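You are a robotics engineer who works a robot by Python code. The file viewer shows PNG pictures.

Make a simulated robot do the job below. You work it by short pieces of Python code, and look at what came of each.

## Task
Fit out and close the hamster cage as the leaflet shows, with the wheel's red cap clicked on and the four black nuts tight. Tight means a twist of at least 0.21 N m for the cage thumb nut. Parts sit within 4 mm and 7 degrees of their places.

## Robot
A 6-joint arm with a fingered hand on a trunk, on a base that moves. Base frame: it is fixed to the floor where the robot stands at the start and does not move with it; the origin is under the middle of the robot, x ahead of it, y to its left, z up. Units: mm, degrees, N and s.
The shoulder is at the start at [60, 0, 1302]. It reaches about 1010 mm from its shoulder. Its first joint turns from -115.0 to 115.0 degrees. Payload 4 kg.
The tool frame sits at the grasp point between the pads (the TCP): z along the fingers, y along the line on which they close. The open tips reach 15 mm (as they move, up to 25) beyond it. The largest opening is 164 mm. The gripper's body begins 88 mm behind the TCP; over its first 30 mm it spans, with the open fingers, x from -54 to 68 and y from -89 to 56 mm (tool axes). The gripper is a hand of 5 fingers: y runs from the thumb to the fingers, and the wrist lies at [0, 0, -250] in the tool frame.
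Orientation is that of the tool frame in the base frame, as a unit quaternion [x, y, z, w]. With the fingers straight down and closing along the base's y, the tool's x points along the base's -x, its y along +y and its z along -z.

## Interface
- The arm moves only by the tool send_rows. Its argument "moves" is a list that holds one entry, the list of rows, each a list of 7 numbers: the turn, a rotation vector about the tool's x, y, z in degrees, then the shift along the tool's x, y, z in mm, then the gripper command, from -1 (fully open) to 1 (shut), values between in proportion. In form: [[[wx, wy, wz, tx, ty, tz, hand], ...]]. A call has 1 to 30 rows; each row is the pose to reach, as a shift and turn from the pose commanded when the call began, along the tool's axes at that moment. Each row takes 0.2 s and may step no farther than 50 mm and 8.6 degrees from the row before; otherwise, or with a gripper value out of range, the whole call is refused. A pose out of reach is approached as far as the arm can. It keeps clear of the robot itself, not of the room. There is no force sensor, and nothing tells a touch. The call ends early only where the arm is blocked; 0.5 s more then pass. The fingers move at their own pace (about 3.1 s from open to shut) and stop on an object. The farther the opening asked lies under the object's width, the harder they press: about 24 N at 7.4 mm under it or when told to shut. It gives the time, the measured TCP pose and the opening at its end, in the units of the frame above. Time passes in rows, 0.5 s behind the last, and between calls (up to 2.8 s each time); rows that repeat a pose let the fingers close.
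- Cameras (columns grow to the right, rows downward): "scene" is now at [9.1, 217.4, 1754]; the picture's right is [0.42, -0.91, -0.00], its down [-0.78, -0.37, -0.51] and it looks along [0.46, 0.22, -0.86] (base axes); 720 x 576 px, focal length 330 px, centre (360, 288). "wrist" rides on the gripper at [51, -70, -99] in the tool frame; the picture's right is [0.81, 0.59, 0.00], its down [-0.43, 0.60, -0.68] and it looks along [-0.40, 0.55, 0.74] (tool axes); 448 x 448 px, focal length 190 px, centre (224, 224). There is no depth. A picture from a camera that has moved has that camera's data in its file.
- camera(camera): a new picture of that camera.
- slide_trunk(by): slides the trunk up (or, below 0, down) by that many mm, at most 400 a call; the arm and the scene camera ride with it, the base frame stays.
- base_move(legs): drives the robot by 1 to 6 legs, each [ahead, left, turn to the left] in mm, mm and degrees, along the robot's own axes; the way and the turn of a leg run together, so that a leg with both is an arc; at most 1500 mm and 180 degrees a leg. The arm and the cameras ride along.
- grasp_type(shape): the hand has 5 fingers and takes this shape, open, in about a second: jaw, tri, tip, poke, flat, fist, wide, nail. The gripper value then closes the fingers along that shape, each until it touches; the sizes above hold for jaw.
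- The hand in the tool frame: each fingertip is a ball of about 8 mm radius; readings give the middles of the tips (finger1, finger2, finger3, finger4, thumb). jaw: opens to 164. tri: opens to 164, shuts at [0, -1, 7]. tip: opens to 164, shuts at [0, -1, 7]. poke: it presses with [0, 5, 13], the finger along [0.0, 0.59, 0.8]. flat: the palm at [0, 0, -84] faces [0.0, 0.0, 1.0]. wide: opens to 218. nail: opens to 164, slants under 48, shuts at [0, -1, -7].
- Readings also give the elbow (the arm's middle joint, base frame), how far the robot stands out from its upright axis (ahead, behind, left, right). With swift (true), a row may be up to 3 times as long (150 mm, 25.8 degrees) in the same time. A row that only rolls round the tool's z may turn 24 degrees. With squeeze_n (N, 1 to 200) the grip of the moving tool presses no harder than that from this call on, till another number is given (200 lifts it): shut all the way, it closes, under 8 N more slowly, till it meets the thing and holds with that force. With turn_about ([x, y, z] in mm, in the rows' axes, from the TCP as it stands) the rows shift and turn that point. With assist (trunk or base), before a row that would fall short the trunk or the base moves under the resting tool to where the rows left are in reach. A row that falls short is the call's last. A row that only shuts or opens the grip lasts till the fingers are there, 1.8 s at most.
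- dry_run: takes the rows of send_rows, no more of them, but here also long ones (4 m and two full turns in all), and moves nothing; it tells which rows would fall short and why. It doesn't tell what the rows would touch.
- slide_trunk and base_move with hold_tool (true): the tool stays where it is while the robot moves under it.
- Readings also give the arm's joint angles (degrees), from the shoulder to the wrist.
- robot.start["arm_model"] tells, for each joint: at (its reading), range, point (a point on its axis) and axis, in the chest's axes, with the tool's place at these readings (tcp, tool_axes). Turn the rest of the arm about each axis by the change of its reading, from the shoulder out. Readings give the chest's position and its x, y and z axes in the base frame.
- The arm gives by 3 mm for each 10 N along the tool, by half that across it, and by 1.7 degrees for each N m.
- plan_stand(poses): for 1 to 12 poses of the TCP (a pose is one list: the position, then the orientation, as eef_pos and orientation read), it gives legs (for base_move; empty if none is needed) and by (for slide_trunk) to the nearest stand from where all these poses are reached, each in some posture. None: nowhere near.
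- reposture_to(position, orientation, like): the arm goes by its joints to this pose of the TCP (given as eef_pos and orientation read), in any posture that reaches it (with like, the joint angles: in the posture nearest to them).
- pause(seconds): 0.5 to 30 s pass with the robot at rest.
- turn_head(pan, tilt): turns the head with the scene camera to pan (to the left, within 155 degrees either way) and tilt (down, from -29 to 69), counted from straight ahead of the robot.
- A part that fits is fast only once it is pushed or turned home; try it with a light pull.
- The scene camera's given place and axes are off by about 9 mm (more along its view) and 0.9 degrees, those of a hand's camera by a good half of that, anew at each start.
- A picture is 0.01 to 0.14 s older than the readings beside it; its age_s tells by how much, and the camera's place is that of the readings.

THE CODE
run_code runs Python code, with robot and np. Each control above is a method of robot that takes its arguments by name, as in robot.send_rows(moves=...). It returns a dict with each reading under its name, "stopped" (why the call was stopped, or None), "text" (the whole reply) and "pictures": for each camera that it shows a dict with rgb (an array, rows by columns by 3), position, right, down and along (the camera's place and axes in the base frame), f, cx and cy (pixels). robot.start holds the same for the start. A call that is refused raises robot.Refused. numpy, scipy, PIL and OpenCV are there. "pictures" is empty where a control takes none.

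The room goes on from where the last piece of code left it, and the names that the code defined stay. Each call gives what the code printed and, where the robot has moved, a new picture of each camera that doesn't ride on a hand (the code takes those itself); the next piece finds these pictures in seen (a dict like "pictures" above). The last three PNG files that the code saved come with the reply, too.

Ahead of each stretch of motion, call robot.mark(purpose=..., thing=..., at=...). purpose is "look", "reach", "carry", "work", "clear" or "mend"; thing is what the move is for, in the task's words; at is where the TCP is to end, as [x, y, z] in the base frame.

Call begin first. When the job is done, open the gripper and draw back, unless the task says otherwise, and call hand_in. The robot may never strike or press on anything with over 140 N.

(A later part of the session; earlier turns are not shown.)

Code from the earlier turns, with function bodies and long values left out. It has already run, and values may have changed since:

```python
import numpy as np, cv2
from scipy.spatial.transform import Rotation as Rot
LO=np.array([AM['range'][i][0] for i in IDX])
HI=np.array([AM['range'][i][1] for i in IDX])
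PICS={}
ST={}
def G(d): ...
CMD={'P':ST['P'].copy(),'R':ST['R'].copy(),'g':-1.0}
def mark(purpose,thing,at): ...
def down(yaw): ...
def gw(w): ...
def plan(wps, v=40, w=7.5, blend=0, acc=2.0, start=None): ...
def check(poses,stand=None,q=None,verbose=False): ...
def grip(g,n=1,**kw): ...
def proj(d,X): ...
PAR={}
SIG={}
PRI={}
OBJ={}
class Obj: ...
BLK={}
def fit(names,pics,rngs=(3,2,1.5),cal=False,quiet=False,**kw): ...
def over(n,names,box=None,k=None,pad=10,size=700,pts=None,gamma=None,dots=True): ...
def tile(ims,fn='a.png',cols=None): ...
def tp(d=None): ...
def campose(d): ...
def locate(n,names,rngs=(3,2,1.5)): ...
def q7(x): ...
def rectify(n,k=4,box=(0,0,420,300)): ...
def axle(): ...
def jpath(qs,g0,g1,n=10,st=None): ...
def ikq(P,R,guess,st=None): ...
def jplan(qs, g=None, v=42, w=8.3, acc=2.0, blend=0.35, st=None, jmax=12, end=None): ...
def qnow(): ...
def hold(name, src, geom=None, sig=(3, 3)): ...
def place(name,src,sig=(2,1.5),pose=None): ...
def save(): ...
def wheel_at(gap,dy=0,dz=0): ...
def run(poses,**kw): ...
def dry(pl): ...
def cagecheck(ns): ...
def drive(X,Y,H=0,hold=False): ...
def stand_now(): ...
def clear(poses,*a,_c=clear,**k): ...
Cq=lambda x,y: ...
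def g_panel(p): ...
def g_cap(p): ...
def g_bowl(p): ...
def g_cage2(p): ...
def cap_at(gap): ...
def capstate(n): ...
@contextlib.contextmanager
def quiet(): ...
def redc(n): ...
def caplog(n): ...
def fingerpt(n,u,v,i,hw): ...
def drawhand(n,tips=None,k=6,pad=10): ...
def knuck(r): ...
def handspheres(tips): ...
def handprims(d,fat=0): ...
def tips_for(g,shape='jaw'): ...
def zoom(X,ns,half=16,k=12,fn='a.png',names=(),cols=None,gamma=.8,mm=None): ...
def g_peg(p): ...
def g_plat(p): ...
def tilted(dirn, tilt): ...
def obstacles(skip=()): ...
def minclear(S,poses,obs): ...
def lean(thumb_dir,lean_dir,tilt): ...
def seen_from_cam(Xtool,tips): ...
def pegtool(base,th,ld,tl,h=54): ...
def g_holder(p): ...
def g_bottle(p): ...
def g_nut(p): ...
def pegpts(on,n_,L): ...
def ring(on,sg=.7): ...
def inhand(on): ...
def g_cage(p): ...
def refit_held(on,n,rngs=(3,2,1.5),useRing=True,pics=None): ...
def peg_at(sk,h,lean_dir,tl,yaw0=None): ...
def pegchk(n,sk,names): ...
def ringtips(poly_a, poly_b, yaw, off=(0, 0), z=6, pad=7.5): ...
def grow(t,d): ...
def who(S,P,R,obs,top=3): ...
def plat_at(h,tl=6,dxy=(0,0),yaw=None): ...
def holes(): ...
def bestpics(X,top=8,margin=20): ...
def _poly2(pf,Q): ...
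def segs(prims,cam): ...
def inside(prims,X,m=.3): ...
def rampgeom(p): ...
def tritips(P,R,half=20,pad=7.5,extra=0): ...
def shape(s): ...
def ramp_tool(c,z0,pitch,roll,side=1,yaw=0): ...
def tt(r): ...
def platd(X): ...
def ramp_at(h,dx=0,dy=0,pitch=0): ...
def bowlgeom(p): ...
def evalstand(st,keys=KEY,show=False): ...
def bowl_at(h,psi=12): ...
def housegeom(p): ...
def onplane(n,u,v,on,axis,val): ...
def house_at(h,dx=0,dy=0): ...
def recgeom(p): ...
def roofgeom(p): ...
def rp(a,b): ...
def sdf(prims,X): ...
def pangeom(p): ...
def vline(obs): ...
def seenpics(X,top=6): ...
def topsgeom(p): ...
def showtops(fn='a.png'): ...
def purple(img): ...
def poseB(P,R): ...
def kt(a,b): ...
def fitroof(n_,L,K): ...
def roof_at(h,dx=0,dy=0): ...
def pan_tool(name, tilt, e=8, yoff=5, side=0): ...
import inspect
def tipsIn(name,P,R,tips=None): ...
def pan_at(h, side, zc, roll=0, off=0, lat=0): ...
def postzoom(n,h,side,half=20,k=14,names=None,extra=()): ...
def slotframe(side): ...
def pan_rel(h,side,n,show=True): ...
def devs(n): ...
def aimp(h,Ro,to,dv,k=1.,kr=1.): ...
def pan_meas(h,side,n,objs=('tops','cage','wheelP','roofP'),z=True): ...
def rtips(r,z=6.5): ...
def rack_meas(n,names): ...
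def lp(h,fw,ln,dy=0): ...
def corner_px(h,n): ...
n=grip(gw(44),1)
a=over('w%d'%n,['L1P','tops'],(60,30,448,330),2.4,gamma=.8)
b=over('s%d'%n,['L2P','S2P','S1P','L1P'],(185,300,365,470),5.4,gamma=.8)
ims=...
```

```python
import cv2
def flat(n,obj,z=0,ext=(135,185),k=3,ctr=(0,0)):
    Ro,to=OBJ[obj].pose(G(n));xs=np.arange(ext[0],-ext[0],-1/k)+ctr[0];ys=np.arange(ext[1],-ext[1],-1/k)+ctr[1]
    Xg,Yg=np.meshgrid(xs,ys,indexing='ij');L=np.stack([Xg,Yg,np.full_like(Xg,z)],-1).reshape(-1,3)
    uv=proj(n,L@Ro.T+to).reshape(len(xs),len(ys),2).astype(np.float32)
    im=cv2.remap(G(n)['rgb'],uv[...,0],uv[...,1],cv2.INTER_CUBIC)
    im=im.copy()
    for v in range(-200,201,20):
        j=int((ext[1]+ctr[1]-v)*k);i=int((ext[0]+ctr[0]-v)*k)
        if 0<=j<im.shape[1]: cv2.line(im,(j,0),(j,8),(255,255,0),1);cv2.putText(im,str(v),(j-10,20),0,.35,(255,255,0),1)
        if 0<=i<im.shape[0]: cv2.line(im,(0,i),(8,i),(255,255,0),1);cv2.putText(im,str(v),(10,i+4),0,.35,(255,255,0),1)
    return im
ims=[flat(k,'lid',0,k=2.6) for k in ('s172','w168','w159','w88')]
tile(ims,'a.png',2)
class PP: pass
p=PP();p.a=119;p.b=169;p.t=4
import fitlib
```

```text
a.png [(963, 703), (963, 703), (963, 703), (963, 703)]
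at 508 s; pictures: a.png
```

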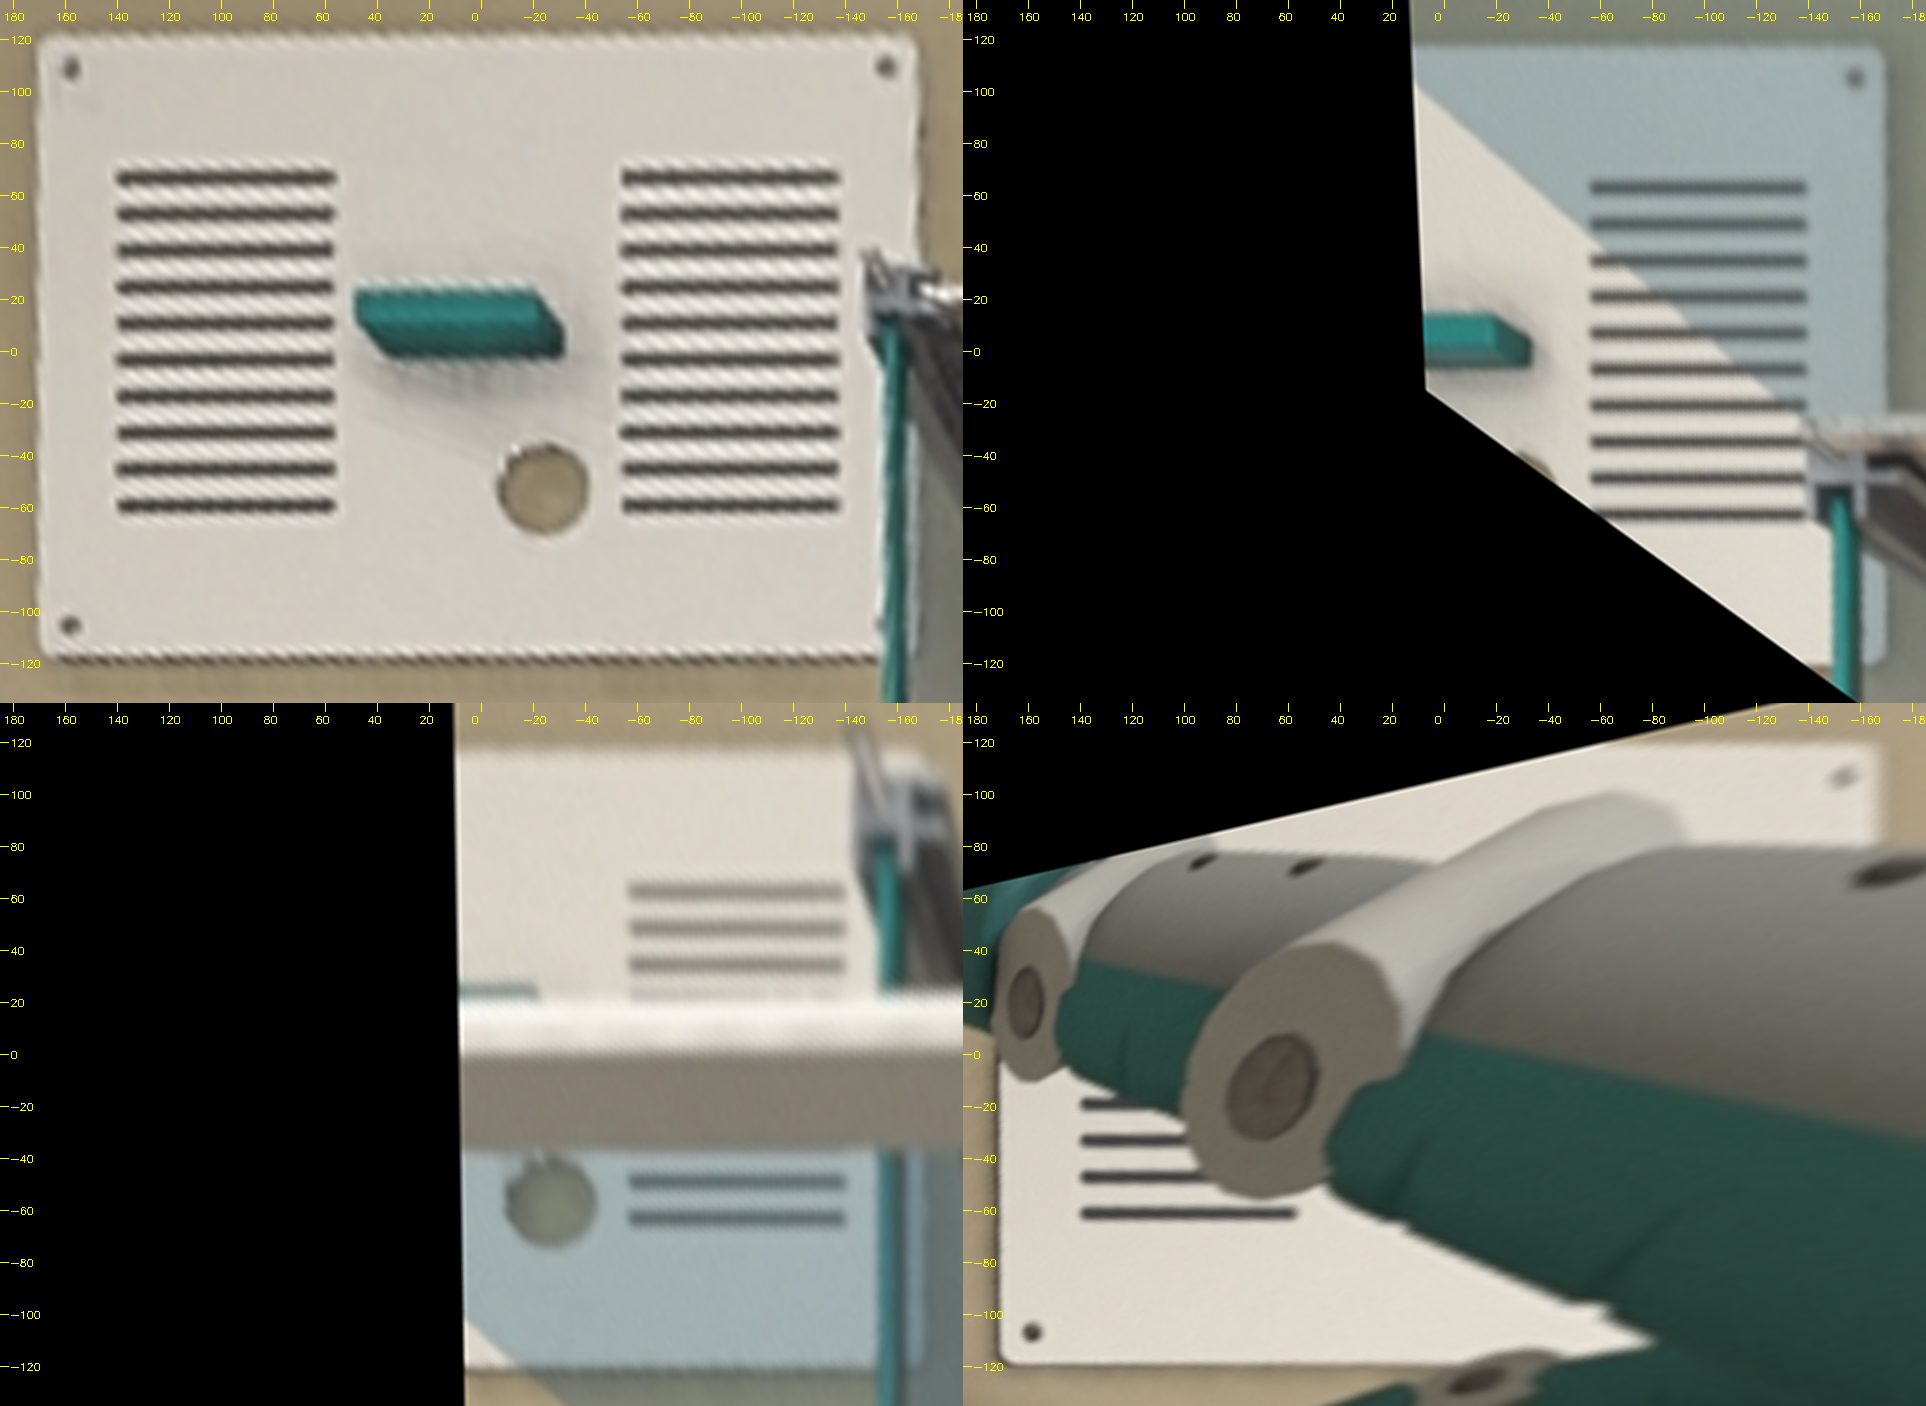

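```python
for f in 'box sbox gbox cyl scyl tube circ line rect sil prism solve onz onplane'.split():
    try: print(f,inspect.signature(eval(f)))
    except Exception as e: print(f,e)
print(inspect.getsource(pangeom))
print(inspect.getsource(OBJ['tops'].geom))
import os;print(os.getcwd(),os.listdir('.')[:20])
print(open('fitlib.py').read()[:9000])
```

```text
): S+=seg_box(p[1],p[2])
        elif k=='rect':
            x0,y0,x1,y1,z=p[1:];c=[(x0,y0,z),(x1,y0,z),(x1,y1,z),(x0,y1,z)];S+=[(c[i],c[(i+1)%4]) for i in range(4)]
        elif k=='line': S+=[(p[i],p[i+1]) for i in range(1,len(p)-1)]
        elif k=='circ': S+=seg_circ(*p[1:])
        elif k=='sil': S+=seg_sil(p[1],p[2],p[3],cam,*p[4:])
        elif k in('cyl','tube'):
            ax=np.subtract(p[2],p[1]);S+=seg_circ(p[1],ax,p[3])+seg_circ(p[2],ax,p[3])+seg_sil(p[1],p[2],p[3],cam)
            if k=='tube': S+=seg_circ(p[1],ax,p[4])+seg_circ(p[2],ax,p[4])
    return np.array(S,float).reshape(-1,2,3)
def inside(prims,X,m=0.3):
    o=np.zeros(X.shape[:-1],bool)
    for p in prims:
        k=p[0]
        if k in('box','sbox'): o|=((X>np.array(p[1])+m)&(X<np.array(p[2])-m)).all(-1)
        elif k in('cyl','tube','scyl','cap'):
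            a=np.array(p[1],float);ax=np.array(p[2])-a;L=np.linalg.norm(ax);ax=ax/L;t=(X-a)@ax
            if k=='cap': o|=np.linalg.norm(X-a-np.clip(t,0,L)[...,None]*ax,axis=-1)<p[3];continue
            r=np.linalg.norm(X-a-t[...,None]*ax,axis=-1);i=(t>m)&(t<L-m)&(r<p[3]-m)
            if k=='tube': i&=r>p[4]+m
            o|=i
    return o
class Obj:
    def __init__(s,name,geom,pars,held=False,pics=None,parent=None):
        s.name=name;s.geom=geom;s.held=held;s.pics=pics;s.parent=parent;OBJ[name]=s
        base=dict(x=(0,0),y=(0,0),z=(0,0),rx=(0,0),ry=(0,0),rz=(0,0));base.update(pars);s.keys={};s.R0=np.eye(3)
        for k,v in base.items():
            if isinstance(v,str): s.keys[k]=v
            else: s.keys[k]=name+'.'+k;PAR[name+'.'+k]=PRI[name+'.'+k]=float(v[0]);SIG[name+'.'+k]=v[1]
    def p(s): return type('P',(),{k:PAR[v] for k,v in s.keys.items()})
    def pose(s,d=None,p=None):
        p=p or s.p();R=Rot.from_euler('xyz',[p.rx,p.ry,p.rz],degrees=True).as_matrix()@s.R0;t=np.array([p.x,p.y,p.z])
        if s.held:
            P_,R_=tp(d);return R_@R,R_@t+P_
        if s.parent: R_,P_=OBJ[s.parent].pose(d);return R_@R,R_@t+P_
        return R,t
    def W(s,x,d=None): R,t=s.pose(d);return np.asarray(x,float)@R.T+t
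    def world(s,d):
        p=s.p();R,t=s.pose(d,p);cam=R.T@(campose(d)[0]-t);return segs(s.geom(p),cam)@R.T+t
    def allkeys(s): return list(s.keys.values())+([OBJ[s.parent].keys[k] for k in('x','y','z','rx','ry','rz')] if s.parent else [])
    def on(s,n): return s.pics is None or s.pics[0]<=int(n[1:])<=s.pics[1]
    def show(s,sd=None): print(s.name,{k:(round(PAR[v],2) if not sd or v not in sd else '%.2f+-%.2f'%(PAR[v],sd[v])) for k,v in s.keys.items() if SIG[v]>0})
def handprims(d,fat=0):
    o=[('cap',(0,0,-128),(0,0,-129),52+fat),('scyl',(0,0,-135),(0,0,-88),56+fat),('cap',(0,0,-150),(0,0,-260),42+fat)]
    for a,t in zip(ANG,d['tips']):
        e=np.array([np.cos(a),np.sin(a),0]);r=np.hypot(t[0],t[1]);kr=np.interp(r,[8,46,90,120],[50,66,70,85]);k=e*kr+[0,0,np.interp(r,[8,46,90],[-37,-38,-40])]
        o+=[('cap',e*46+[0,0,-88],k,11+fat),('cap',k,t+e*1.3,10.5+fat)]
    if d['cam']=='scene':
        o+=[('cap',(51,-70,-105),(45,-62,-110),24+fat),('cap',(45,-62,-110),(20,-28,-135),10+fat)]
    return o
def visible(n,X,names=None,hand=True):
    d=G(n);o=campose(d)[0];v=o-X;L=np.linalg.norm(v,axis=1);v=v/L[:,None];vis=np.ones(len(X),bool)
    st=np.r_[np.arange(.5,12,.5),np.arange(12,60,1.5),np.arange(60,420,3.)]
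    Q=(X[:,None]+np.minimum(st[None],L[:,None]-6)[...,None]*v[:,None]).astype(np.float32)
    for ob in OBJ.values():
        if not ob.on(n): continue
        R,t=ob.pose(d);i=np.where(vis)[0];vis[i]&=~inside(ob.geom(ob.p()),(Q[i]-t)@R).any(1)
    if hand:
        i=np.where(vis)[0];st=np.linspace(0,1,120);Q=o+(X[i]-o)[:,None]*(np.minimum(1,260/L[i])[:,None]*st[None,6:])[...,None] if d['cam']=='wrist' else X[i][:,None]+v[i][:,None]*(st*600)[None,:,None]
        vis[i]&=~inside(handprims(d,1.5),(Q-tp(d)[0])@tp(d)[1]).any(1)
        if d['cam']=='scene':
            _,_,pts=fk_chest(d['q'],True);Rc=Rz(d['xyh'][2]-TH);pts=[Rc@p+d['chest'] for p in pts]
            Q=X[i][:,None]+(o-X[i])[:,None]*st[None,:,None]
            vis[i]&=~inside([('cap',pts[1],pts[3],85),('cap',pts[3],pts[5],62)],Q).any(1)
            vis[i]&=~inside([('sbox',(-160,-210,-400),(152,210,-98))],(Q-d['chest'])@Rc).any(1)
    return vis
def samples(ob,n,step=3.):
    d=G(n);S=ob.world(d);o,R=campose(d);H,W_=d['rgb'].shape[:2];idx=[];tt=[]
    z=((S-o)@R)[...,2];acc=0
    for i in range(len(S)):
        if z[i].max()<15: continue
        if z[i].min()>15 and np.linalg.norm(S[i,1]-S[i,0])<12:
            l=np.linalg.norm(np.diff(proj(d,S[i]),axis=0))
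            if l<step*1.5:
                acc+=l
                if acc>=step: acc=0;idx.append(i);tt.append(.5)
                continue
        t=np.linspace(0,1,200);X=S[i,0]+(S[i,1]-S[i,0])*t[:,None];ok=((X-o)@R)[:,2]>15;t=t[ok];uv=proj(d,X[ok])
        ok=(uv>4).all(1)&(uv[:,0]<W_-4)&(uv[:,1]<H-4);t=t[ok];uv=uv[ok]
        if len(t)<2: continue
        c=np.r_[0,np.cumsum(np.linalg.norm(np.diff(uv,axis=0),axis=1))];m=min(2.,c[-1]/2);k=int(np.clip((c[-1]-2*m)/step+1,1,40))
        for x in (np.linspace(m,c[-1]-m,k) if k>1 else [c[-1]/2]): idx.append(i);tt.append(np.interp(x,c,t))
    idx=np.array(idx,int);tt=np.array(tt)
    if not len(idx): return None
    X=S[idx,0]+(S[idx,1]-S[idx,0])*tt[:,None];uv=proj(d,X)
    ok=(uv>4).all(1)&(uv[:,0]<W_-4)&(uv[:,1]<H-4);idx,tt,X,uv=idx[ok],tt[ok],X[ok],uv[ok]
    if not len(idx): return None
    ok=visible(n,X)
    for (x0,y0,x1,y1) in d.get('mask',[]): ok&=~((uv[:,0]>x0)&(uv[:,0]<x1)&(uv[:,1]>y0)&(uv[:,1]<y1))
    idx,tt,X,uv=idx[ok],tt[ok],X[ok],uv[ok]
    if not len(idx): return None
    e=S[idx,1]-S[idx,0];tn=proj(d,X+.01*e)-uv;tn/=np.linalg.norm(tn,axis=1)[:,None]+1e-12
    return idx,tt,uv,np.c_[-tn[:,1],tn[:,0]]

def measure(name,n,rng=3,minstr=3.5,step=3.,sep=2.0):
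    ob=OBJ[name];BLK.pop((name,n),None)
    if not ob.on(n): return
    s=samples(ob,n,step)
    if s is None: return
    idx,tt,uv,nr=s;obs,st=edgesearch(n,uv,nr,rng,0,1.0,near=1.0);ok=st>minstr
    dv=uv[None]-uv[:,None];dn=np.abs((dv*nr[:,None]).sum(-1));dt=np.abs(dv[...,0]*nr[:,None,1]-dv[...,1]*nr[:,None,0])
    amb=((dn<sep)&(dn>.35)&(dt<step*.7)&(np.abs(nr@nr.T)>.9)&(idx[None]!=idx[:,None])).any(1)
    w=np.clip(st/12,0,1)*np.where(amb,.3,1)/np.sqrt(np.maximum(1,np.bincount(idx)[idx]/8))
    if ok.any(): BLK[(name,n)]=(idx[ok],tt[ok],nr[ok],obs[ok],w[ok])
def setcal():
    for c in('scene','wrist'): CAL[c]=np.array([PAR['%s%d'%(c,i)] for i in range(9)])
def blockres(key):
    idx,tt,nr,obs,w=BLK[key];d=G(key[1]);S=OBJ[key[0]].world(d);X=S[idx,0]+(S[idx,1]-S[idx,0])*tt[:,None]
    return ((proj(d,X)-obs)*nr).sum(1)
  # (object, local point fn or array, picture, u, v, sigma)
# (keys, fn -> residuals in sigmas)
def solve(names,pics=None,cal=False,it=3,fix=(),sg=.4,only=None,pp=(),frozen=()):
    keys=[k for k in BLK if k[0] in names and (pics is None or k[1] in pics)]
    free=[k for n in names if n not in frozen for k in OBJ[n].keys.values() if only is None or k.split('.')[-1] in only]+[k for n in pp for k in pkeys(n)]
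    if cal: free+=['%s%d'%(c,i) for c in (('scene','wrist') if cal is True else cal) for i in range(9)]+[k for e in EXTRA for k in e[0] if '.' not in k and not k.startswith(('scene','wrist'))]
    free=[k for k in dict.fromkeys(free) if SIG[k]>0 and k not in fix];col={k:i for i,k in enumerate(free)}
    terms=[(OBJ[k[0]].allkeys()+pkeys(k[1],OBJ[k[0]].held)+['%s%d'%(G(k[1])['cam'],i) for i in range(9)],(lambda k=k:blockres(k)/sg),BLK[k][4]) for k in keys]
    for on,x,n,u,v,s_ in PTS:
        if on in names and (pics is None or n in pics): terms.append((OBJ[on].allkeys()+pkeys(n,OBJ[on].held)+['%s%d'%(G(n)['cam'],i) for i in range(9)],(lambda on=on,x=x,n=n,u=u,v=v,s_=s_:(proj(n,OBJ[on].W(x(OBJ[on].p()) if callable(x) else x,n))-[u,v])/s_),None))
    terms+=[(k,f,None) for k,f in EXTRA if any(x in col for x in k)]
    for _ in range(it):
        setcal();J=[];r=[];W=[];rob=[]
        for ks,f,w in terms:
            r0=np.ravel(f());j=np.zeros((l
at 508 s; pictures: none, as the robot has not moved
```

```python
def g_lid2(p):
    o=[('sbox',(-p.a,-p.b,-p.t),(p.a,p.b,0))]+[('line',(s*p.a,-p.b+10,0),(s*p.a,p.b-10,0)) for s in(-1,1)]+[('line',(-p.a+10,s*p.b,0),(p.a-10,s*p.b,0)) for s in(-1,1)]
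    for i in range(10):
        x=(i-4.5)*p.pitch
        for s in(-1,1):
            y0,y1=sorted((s*p.y0,s*p.y1));o.append(('rect',x-p.sw,y0,x+p.sw,y1,0.35))
    o+=[('sbox',(-p.hw,-p.hl,0),(p.hw,p.hl,p.hh)),('rect',-p.hw,-p.hl,p.hw,p.hl,p.hh),('rect',-p.hw,-p.hl,p.hw,p.hl,0.0)]+[('line',(sx*p.hw,sy*p.hl,2),(sx*p.hw,sy*p.hl,p.hh-2)) for sx in(-1,1) for sy in(-1,1)]
    o+=[('circ',(p.bx,p.by,0),(0,0,1),p.br)]+[('circ',(sx*p.hx,sy*p.hy,0),(0,0,1),p.hr) for sx in(-1,1) for sy in(-1,1)]
    return o
old=OBJ['lid'];print(old.pose())
Obj('lid2',g_lid2,dict(x=(835.1,4),y=(299.9,4),z=(744.2,.6),rx=(0,0),ry=(0,0),rz=(.81,1),a=(119.3,2),b=(169.3,2),t=(4,0),pitch=(14,.2),sw=(2.5,.6),y0=(56,2),y1=(139.5,2),hw=(6.5,2),hl=(34,2),hh=(21,3),bx=(-56,3),by=(-26,3),br=(17.5,2),hx=(106.4,1.5),hy=(156.6,1.5),hr=(4,1)),pics=[0,999])
OBJ['lid'].pics=[999,999]
ims=[over('w168',['lid2'],(310,0,448,150),5,gamma=1.2),over('w88',['lid2'],(330,60,448,330),3.2,gamma=1.2),over('s172',['lid2'],(65,315,215,445),6,gamma=1.2)]
tile(ims,'a.png',3)
print([ (k,int(k[1:])) for k in PICS if k[0]=='w' and 0<proj(k,np.array([835,300,750.]))[0]<448 and 0<proj(k,np.array([835,300,750.]))[1]<230 and (np.array([835,300,750.])-campose(G(k))[0])@campose(G(k))[1][:,2]>0])
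```

```text
(array([[ 1., -0.,  0.],
       [ 0.,  1.,  0.],
       [ 0.,  0.,  1.]]), array([835.1, 299.9, 744.7]))
a.png [(690, 750), (377, 864), (900, 780)]
[('w22', 22), ('w28', 28), ('w88', 88), ('w89', 89), ('w90', 90), ('w118', 118), ('w140', 140), ('w141', 141), ('w142', 142), ('w143', 143), ('w159', 159), ('w168', 168)]
at 508 s; pictures: a.png
```

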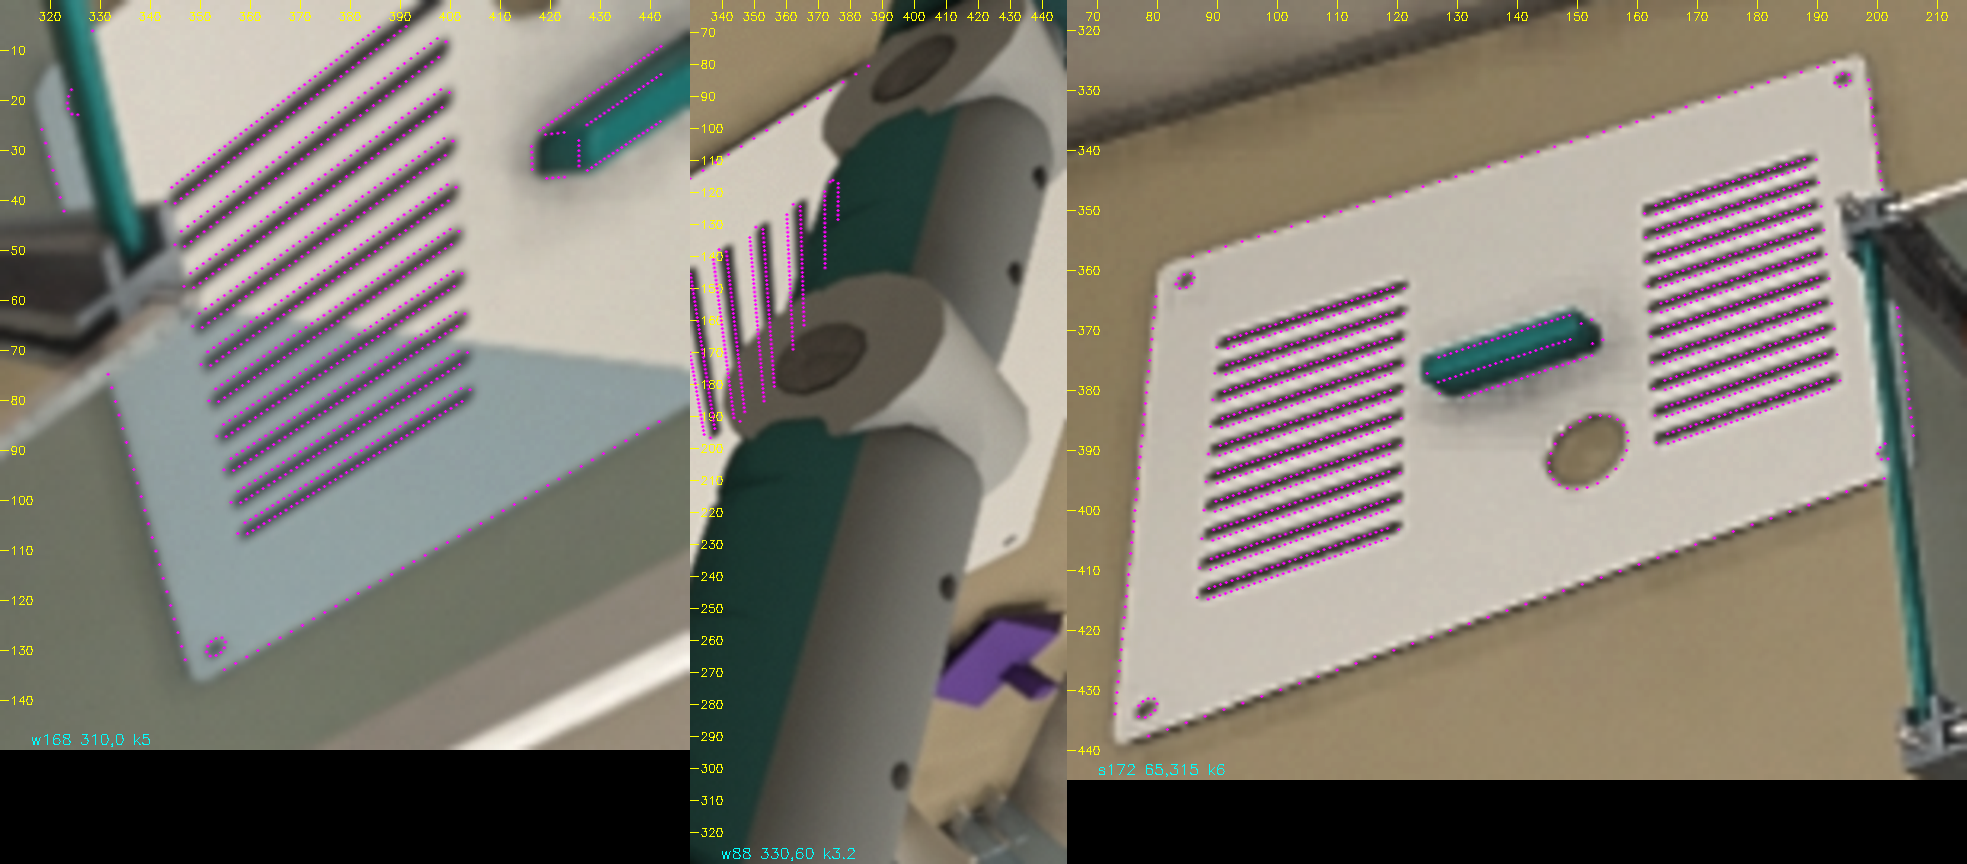

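```python
fit(['lid2'],['w168','w169','w170','w159','w160'],(2,1.5,1.2))
print(stand_now())
```

```text
lid2 {'x': '836.16+-0.16', 'y': '300.33+-0.80', 'z': '743.96+-0.33', 'rz': '0.98+-0.05', 'a': '118.79+-0.17', 'b': '169.43+-0.80', 'pitch': '14.00+-0.02', 'sw': '2.23+-0.03', 'y0': '55.58+-0.80', 'y1': '139.46+-0.83', 'hw': '6.21+-0.15', 'hl': '33.08+-0.81', 'hh': '22.49+-0.45', 'bx': '-55.97+-0.31', 'by': '-25.81+-0.84', 'br': '17.37+-0.21', 'hx': '108.33+-0.24', 'hy': '157.30+-0.81', 'hr': '3.63+-0.17'}
lid2     {'w168': (492, 0.11), 'w169': (496, 0.14), 'w170': (477, 0.12), 'w159': (303, 0.26), 'w160': (305, 0.25)}
(np.float64(263.09591933959223), np.float64(-315.47693612505935), np.float64(0.6000000000000014), np.float64(1249.0))
at 508 s; pictures: none, as the robot has not moved
```

```python
K2={'lid':(836,300,760),'lidup':(800,250,1010),'lidpl':(642,-75,948),'lidh':(642,-75,1000),'n0':(823.5,40.5,750),'n1':(848.5,-32.5,750),'n2':(816,-263,750),'n3':(876,-322,750),'n3u':(876,-322,1000),
'FL':(533,80,945),'FLu':(533,80,1000),'FR':(538,-233,945),'FRu':(538,-233,1000),'BL':(746,83,945),'BR':(750,-230,945),'bot':(884,-232,855),'botu':(884,-232,1000),'hole':(586,-101,985),'holeu':(586,-101,1100)}
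res=[]
for X in (250,270,290):
  for Y in (-120,-80,-40,0,40):
    for Z in (1100,1175,1249):
        o=evalstand((X,Y,0,Z),K2);worst=sorted(o.items(),key=lambda kv:(-kv[1][0],kv[1][1]))[:3]
        res.append((max(v[0] for v in o.values()),-min(v[1] for v in o.values()),X,Y,Z,worst))
res.sort(key=lambda r:r[:2])
for r in res[:14]: print(r)
print([r for r in res if r[4]==1249][:4])
print(LO,HI)
```

```text
(11, 0, 250, -80, 1175, [('FL', (11, 0)), ('FR', (11, 0)), ('holeu', (10, 0))])
(11, 0, 250, -80, 1249, [('FLu', (11, 0)), ('FRu', (11, 0)), ('hole', (9, 0))])
(22, 0, 270, -80, 1175, [('holeu', (22, 0)), ('FL', (21, 0)), ('FR', (21, 0))])
(22, 0, 270, -80, 1249, [('FRu', (22, 0)), ('hole', (22, 0)), ('FLu', (21, 0))])
(23, 0, 250, -40, 1100, [('holeu', (23, 0)), ('FLu', (16, 0)), ('FL', (14, 0))])
(24, 0, 250, -120, 1175, [('FR', (24, 0)), ('FRu', (18, 0)), ('holeu', (10, 0))])
(24, 0, 250, -120, 1249, [('FRu', (24, 0)), ('FR', (20, 0)), ('hole', (10, 0))])
(24, 0, 250, -40, 1175, [('FL', (24, 0)), ('FLu', (18, 0)), ('holeu', (7, 0))])
(24, 0, 250, -40, 1249, [('FLu', (24, 0)), ('FL', (21, 0)), ('hole', (6, 0))])
(25, 0, 250, 0, 1100, [('FLu', (25, 0)), ('FL', (24, 0)), ('holeu', (16, 0))])
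(27, 0, 250, -120, 1100, [('holeu', (27, 0)), ('FRu', (16, 0)), ('FR', (14, 0))])
(27, 0, 250, -80, 1100, [('holeu', (27, 0)), ('FLu', (4, 0)), ('FRu', (4, 0))])
(31, 0, 250, 40, 1100, [('FL', (31, 0)), ('FLu', (31, 0)), ('holeu', (7, 0))])
(33, 0, 290, -80, 1175, [('holeu', (33, 0)), ('FL', (31, 0)), ('FR', (31, 0))])
[(11, 0, 250, -80, 1249, [('FLu', (11, 0)), ('FRu', (11, 0)), ('hole', (9, 0))]), (22, 0, 270, -80, 1249, [('FRu', (22, 0)), ('hole', (22, 0)), ('FLu', (21, 0))]), (24, 0, 250, -120, 1249, [('FRu', (24, 0)), ('FR', (20, 0)), ('hole', (10, 0))]), (24, 0, 250, -40, 1249, [('FLu', (24, 0)), ('FL', (21, 0)), ('hole', (6, 0))])]
[-112.  -18.    2. -164.  -81. -172.] [112. 155. 147. 164.  81. 172.]
at 508 s; pictures: none, as the robot has not moved
```

```python
res=[]
for X in (170,190,210,230):
  for Y in (-120,-80,-40,0):
    for Z in (1100,1175,1249):
        o=evalstand((X,Y,0,Z),K2);worst=sorted(o.items(),key=lambda kv:(-kv[1][0],kv[1][1]))[:4]
        res.append((max(v[0] for v in o.values()),-min(v[1] for v in o.values()),X,Y,Z,worst))
res.sort(key=lambda r:r[:2])
for r in res[:14]: print(r)
for r in [r for r in res if r[4]==1249][:4]: print(r)
print(evalstand(stand_now(),K2))
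```

```text
(0, -9, 170, -80, 1175, [('FL', (0, 9)), ('FR', (0, 9)), ('FLu', (0, 10)), ('FRu', (0, 10))])
(0, -8, 170, -80, 1249, [('FLu', (0, 8)), ('FL', (0, 9)), ('FR', (0, 9)), ('FRu', (0, 9))])
(0, -6, 170, -120, 1175, [('FR', (0, 6)), ('FRu', (0, 7)), ('holeu', (0, 11)), ('FL', (0, 12))])
(0, -6, 170, -40, 1175, [('FL', (0, 6)), ('FLu', (0, 7)), ('n3u', (0, 10)), ('FR', (0, 12))])
(0, -6, 170, -40, 1249, [('FL', (0, 6)), ('FLu', (0, 6)), ('FRu', (0, 12)), ('hole', (0, 12))])
(0, -6, 190, -80, 1175, [('FL', (0, 6)), ('FR', (0, 6)), ('FLu', (0, 7)), ('FRu', (0, 7))])
(0, -5, 170, -120, 1100, [('lidup', (0, 5)), ('holeu', (0, 6)), ('n3u', (0, 7)), ('FR', (0, 8))])
(0, -5, 190, -80, 1249, [('FLu', (0, 5)), ('FL', (0, 6)), ('FR', (0, 6)), ('FRu', (0, 6))])
(0, -4, 170, -80, 1100, [('n3u', (0, 4)), ('holeu', (0, 6)), ('botu', (0, 7)), ('lidup', (0, 8))])
(0, -4, 170, 0, 1175, [('FL', (0, 4)), ('FLu', (0, 5)), ('n3u', (0, 7)), ('botu', (0, 12))])
(0, -4, 190, -40, 1100, [('holeu', (0, 4)), ('n3u', (0, 5)), ('FL', (0, 5)), ('FLu', (0, 5))])
(0, -3, 190, -120, 1100, [('holeu', (0, 3)), ('FR', (0, 5)), ('FRu', (0, 5)), ('lidup', (0, 7))])
(0, -3, 190, -120, 1175, [('FR', (0, 3)), ('FRu', (0, 4)), ('hole', (0, 8)), ('holeu', (0, 8))])
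(0, -3, 190, -120, 1249, [('FRu', (0, 3)), ('FR', (0, 4)), ('hole', (0, 7)), ('FLu', (0, 9))])
(0, -8, 170, -80, 1249, [('FLu', (0, 8)), ('FL', (0, 9)), ('FR', (0, 9)), ('FRu', (0, 9))])
(0, -6, 170, -40, 1249, [('FL', (0, 6)), ('FLu', (0, 6)), ('FRu', (0, 12)), ('hole', (0, 12))])
(0, -5, 190, -80, 1249, [('FLu', (0, 5)), ('FL', (0, 6)), ('FR', (0, 6)), ('FRu', (0, 6))])
(0, -3, 190, -120, 1249, [('FRu', (0, 3)), ('FR', (0, 4)), ('hole', (0, 7)), ('FLu', (0, 9))])
{'lid': (50, 10), 'lidup': (0, 8), 'lidpl': (0, 19), 'lidh': (0, 18), 'n0': (0, 46), 'n1': (0, 48), 'n2': (0, 49), 'n3': (0, 55), 'n3u': (0, 36), 'FL': (0, 28), 'FLu': (0, 27), 'FR': (35, 0), 'FRu': (39, 0), 'BL': (0, 39), 'BR': (0, 26), 'bot': (0, 47), 'botu': (0, 35), 'hole': (0, 8), 'holeu': (0, 10)}
at 508 s; pictures: none, as the robot has not moved
```

```python
P0=CMD['P'].copy()
pl=plan([(P0+[0,0,40],None,None,.6),(P0+[25,15,85],None,gw(84))],v=36,blend=.6);check(pl);clear(pl,None,rtips(30),())
mark('clear','last long wall panel',P0+[25,15,85])
n=run(pl)
mark('reach','lid',[836,300,762])
n=drive(178,-80,0)
print(ST['P'],ST['chest'])
```

```text
8 rows; max err 0.0 qmin [-29.1  31.1 107.6  -0.9  29.2  29.1] qmax [-29.   37.8 112.8  -0.7  40.6  29.3] max step 2.310092081925525 end [-29.1  31.1 107.6  -0.7  40.6  29.1]
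clear: L1P/f4 2.0@0, L1P/f1 2.3@0, L1P/f2 12.4@0.5, L1P/f3 12.5@0, wheelP/f1 19.3@0, L1P/th 24.6@0
pic 173 t 510.2 stopped None P [ 770.4  -59.8 1005.1] err [0.1 2.3 0.8] rot err [-0.4  0.6  0.4] w 79.0 q [-29.5  31.    0.  107.1  -0.8  41.7  29.1] chest [ 263.  -315.6 1249. ]
leg [-83.  236.1  -0.6]
pic 174 t 512.6 stopped None P [ 687.2  165.6 1005.1] err [-83.  227.7   0.9] rot err [-0.3  0.5 -0.4] w 82.9 q [-29.5  31.    0.  107.1  -0.8  41.6  29.2] chest [ 176.  -84. 1250.]
base [175.5 -86. ] -0.10000000000000142
[ 687.2  165.6 1005.1] [ 176.  -84. 1250.]
at 513 s; pictures: scene
```

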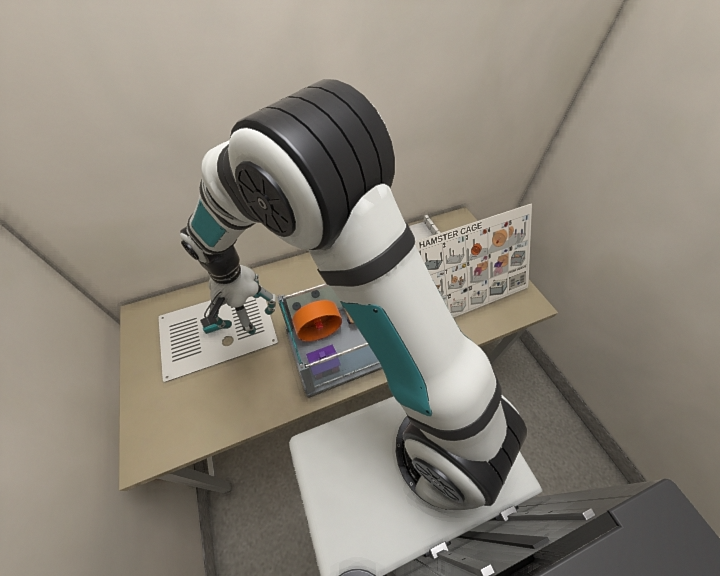

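```python
a=over('w174',['lid2','nut0','nut1','tops'],(0,0,448,448),2.4,gamma=1.);b=over('w173',['lid2','nut0','nut1','nut2','nut3','tops','bottle'],(0,0,448,448),2.4,gamma=1.);tile([a,b],'a.png',2)
```

```text
a.png [(1075, 1075), (1075, 1075)]
at 513 s; pictures: none, as the robot has not moved
```

View /workdir/runs/start0/a.png

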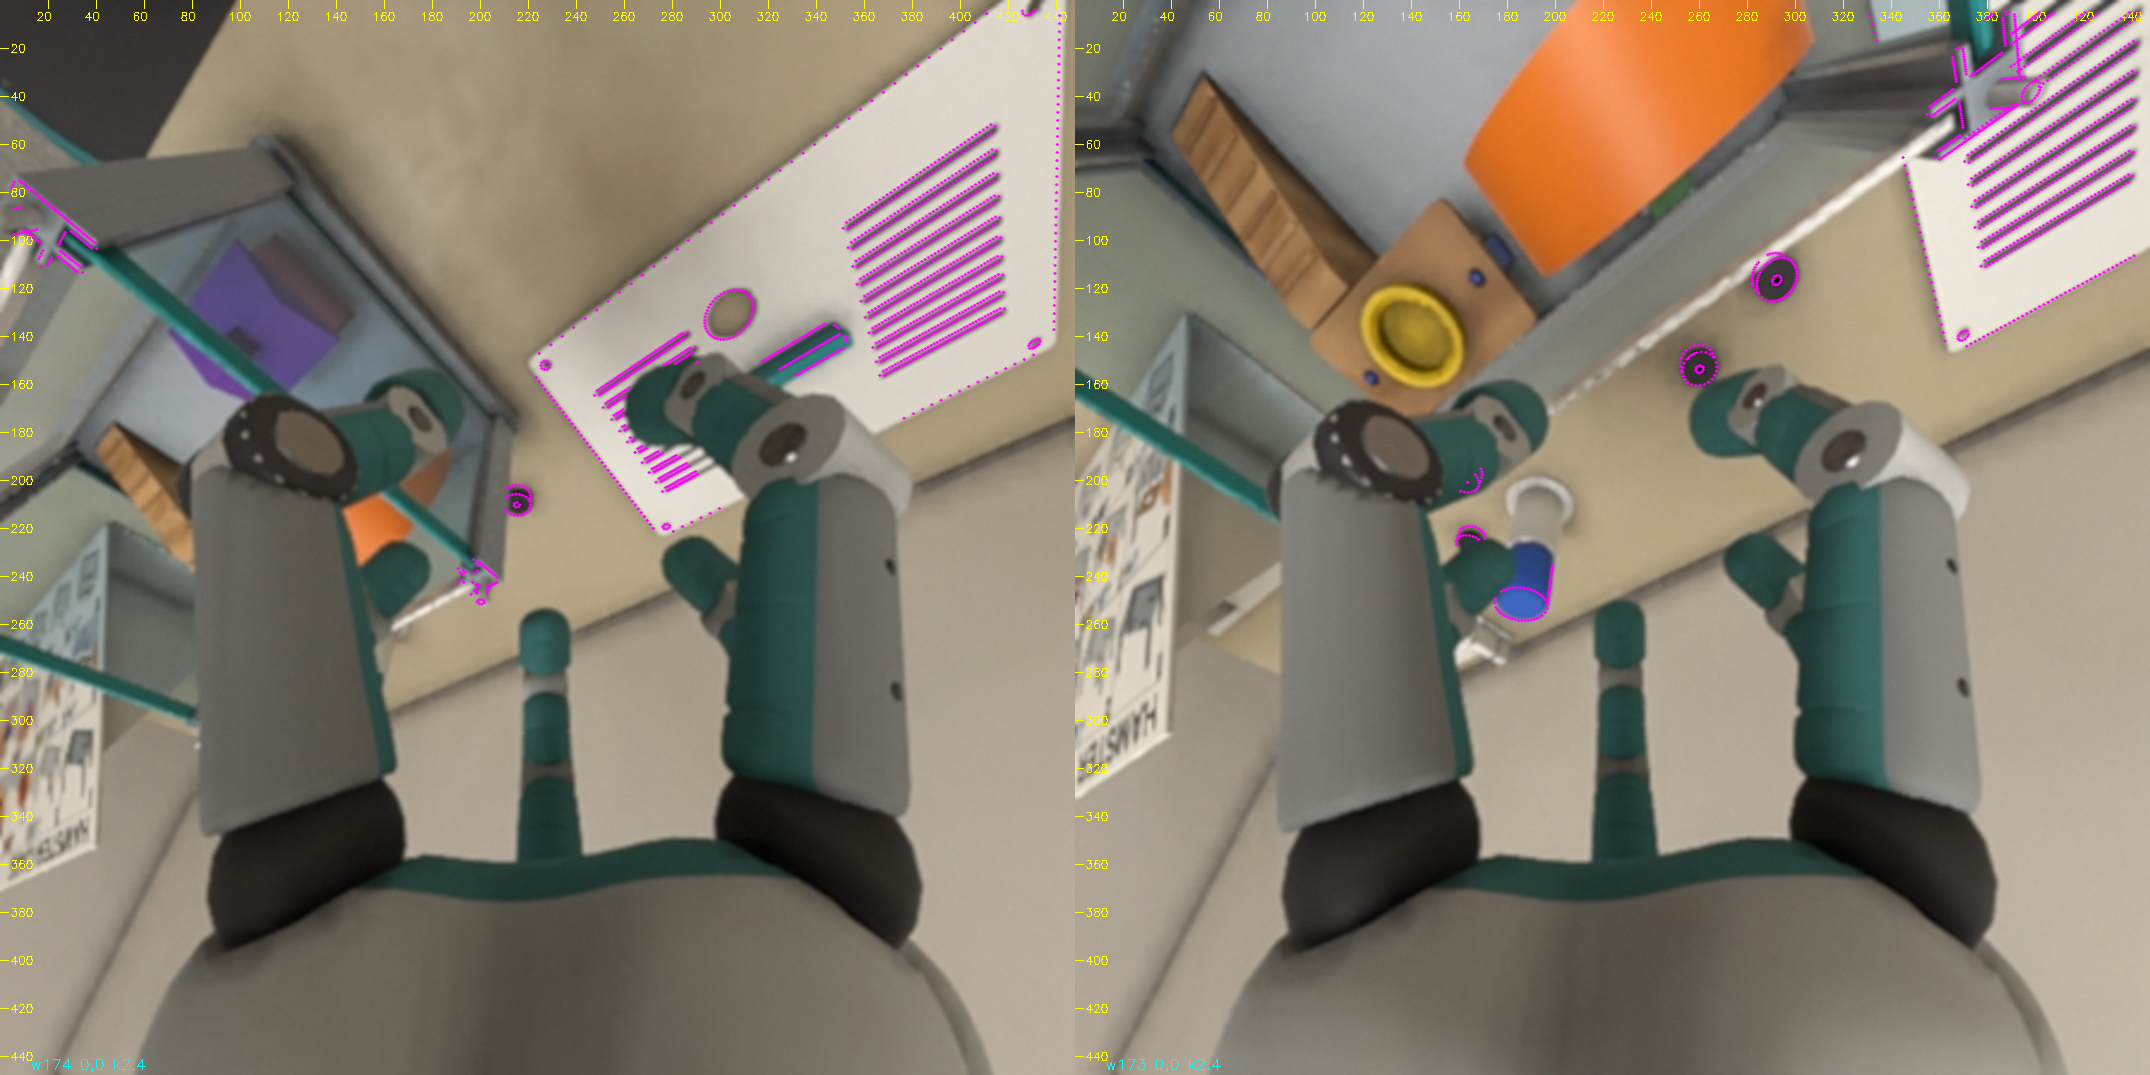

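```python
locate(174,['tops','cage','nut0']);locate(173,['tops','wheelP','platP','nut0','nut1','bottle'])
for k in OBJ['lid2'].keys.values(): pass
fit(['lid2','tops','cage'],['w174','w173','w168','w169','w170'],(2,1.5,1.2),pp=['w174','w173','w168','w169','w170'],frozen=['tops','cage'])
Rl,tl=OBJ['lid2'].pose()
ims=[]
for sx,sy in ((1,1),(-1,1),(1,-1),(-1,-1)):
    u=proj('w174',tl+Rl@np.array([sx*106.4,sy*156.6,0]));ims.append(over('w174',['lid2'],(u[0]-12,u[1]-12,u[0]+12,u[1]+12),18,gamma=1.2))
u=proj('w173',tl+Rl@np.array([106.4,-156.6,0]));ims.append(over('w173',['lid2'],(u[0]-12,u[1]-12,u[0]+12,u[1]+12),18,gamma=1.2))
u=proj('w174',tl+Rl@np.array([0,15,10]));ims.append(over('w174',['lid2'],(u[0]-24,u[1]-24,u[0]+24,u[1]+24),9,gamma=1.))
tile(ims,'a.png',3)
```

```text
w174 dp [ 0.2 -2.1 -1.5 -0.  -0.   0. ] sd [0.1 0.1 0.2] {'tops': (64, 0.25), 'cage': (225, 0.19), 'nut0': (13, 0.28)} tool [ 687.4  163.4 1003.6]
w173 dp [-0.5 -0.9 -1.  -0.  -0.1  0. ] sd [0.1 0.1 0.1] {'tops': (76, 0.19), 'wheelP': (97, 0.29), 'platP': (91, 0.23), 'nut0': (26, 0.32), 'nut1': (24, 0.48), 'bottle': (20, 0.63)} tool [ 769.9  -60.7 1004.1]
lid2 {'x': '836.00+-0.19', 'y': '299.03+-0.26', 'z': '744.63+-0.38', 'rz': '0.90+-0.03', 'a': '117.74+-0.20', 'b': '168.66+-0.18', 'pitch': '13.96+-0.02', 'sw': '2.19+-0.03', 'y0': '55.05+-0.18', 'y1': '138.37+-0.20', 'hw': '6.15+-0.12', 'hl': '32.75+-0.26', 'hh': '22.76+-0.28', 'bx': '-56.47+-0.26', 'by': '-24.83+-0.28', 'br': '17.55+-0.17', 'hx': '107.92+-0.23', 'hy': '156.59+-0.22', 'hr': '3.54+-0.13'}
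lid2     {'w174': (681, 0.07), 'w173': (442, 0.06), 'w168': (488, 0.09), 'w169': (494, 0.08), 'w170': (476, 0.09)}
tops     {'w174': (64, 0.23), 'w173': (75, 0.16), 'w168': (63, 0.3), 'w169': (46, 0.21), 'w170': (47, 0.19)}
cage     {'w174': (218, 0.16), 'w173': (156, 0.31), 'w168': (204, 0.3), 'w169': (192, 0.32), 'w170': (208, 0.24)}
a.png [(432, 432), (432, 432), (432, 432), (432, 432), (432, 432), (432, 432)]
at 513 s; pictures: a.png
```

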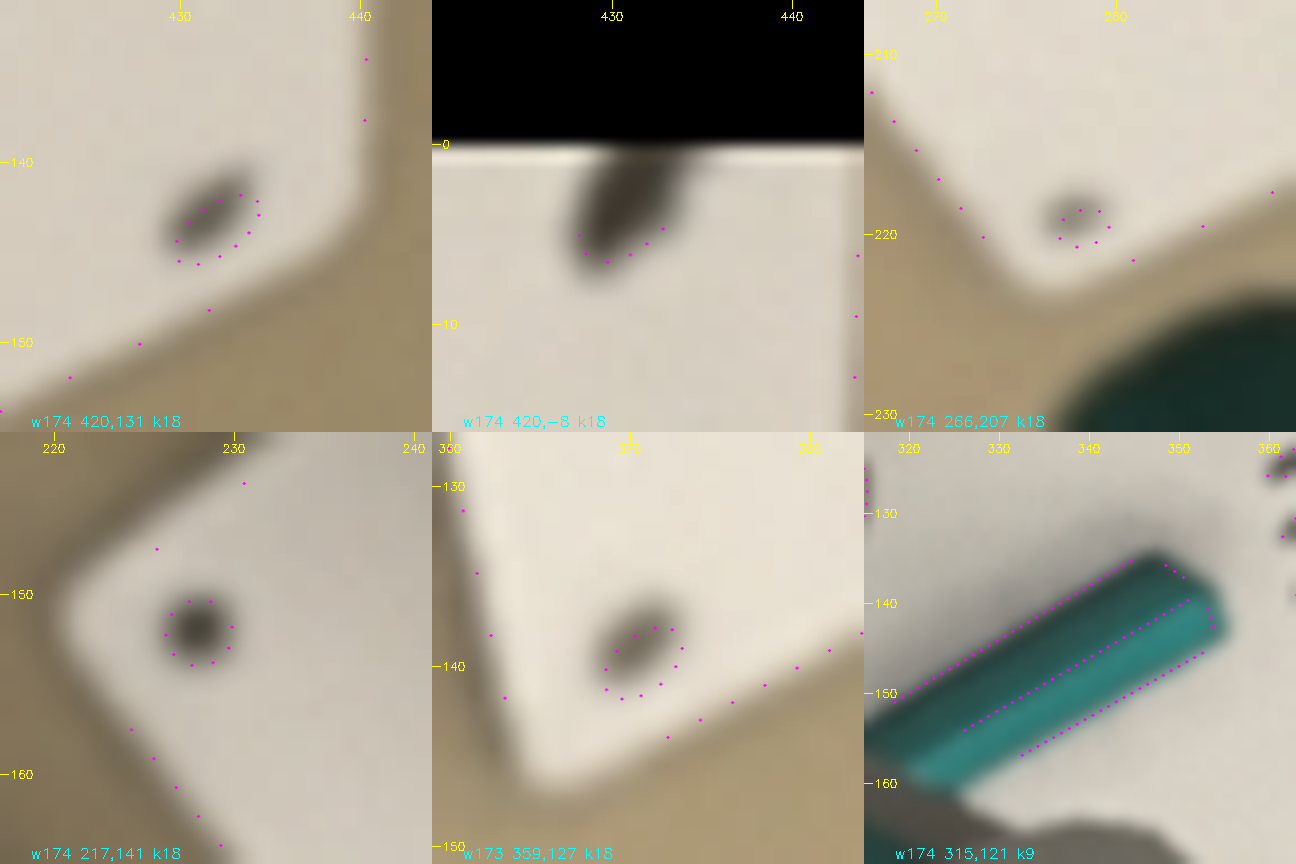

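```python
SHOWH=[False]
def g_lid3(p):
    o=g_lid2(p);return o if SHOWH[0] else o[:-4]
OBJ['lid2'].geom=g_lid3
for k,v in (('hx',106.4),('hy',156.6),('hr',4.)): PAR['lid2.'+k]=PRI['lid2.'+k]=v;SIG['lid2.'+k]=0
for key in [k for k in BLK if k[0]=='lid2']: BLK.pop(key)
Rl,tl=OBJ['lid2'].pose();yaw=np.degrees(np.arctan2(Rl[1,0],Rl[0,0]))
Rg=down(yaw);Pg=np.array([tl[0]-1.0,tl[1],744.3+18.5])
dv=devs(174);print(dv)
Rh=Rot.from_rotvec(-np.radians([-.25,.45,.2])).as_matrix()@Rg;Ph=Pg+[0,0,42]-np.array([2,1,-1.5])
pl=plan([([790,262,900],Rh,None),(Ph+[0,0,22],None,None,.9),(Ph,None,None,.5)],v=44,blend=1.2);check(pl)
m=clear(pl,None,rtips(50),())
if dry(pl) and m>5:
    n=run(pl)
    locate(n,['lid2'])
    Pa,Ra=tp('w%d'%n);print(tipsIn('lid2',Pa,Ra))
    SHOWH[0]=True;a=over('w%d'%n,['lid2'],(0,0,448,400),2.5,gamma=1.);tile([a],'a.png');SHOWH[0]=False
```

```text
(array([ 0.1, -2.1, -1.8]), array([-0.,  0.,  0.]))
10 rows; max err 0.0 qmin [-32.7  33.2  42.3  -0.6  41.7  29.2] qmax [-29.4  82.8 105.1  -0.   54.5  31.9] max step 9.725884907977068 end [-32.7  82.8  42.3  -0.   54.4  31.9]
clear: all > 25
dry: ['every row is in reach']
pic 175 t 515.1 stopped None P [833.4 297.5 807.1] err [ 0.4 -0.6  0.8] rot err [ 0.1  0.1 -0. ] w 82.8 q [-32.9  81.5   0.   44.1   0.   53.8  31.9] chest [ 178.1  -82.5 1248.2]
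w175 dp [ 0.  -1.8 -0.9 -0.3  0.   0.1] sd [0.1 0.1 0.1] {'lid2': (919, 0.35)} tool [833.4 295.7 806.2]
[[-17.8  44.   55.1]
 [ 37.8  26.6  54.5]
 [ 37.4 -33.6  54.7]
 [-17.6 -50.   54.6]
 [-52.6  -2.9  54.5]]
a.png [(1120, 1000)]
at 515 s; pictures: scene, a.png
```

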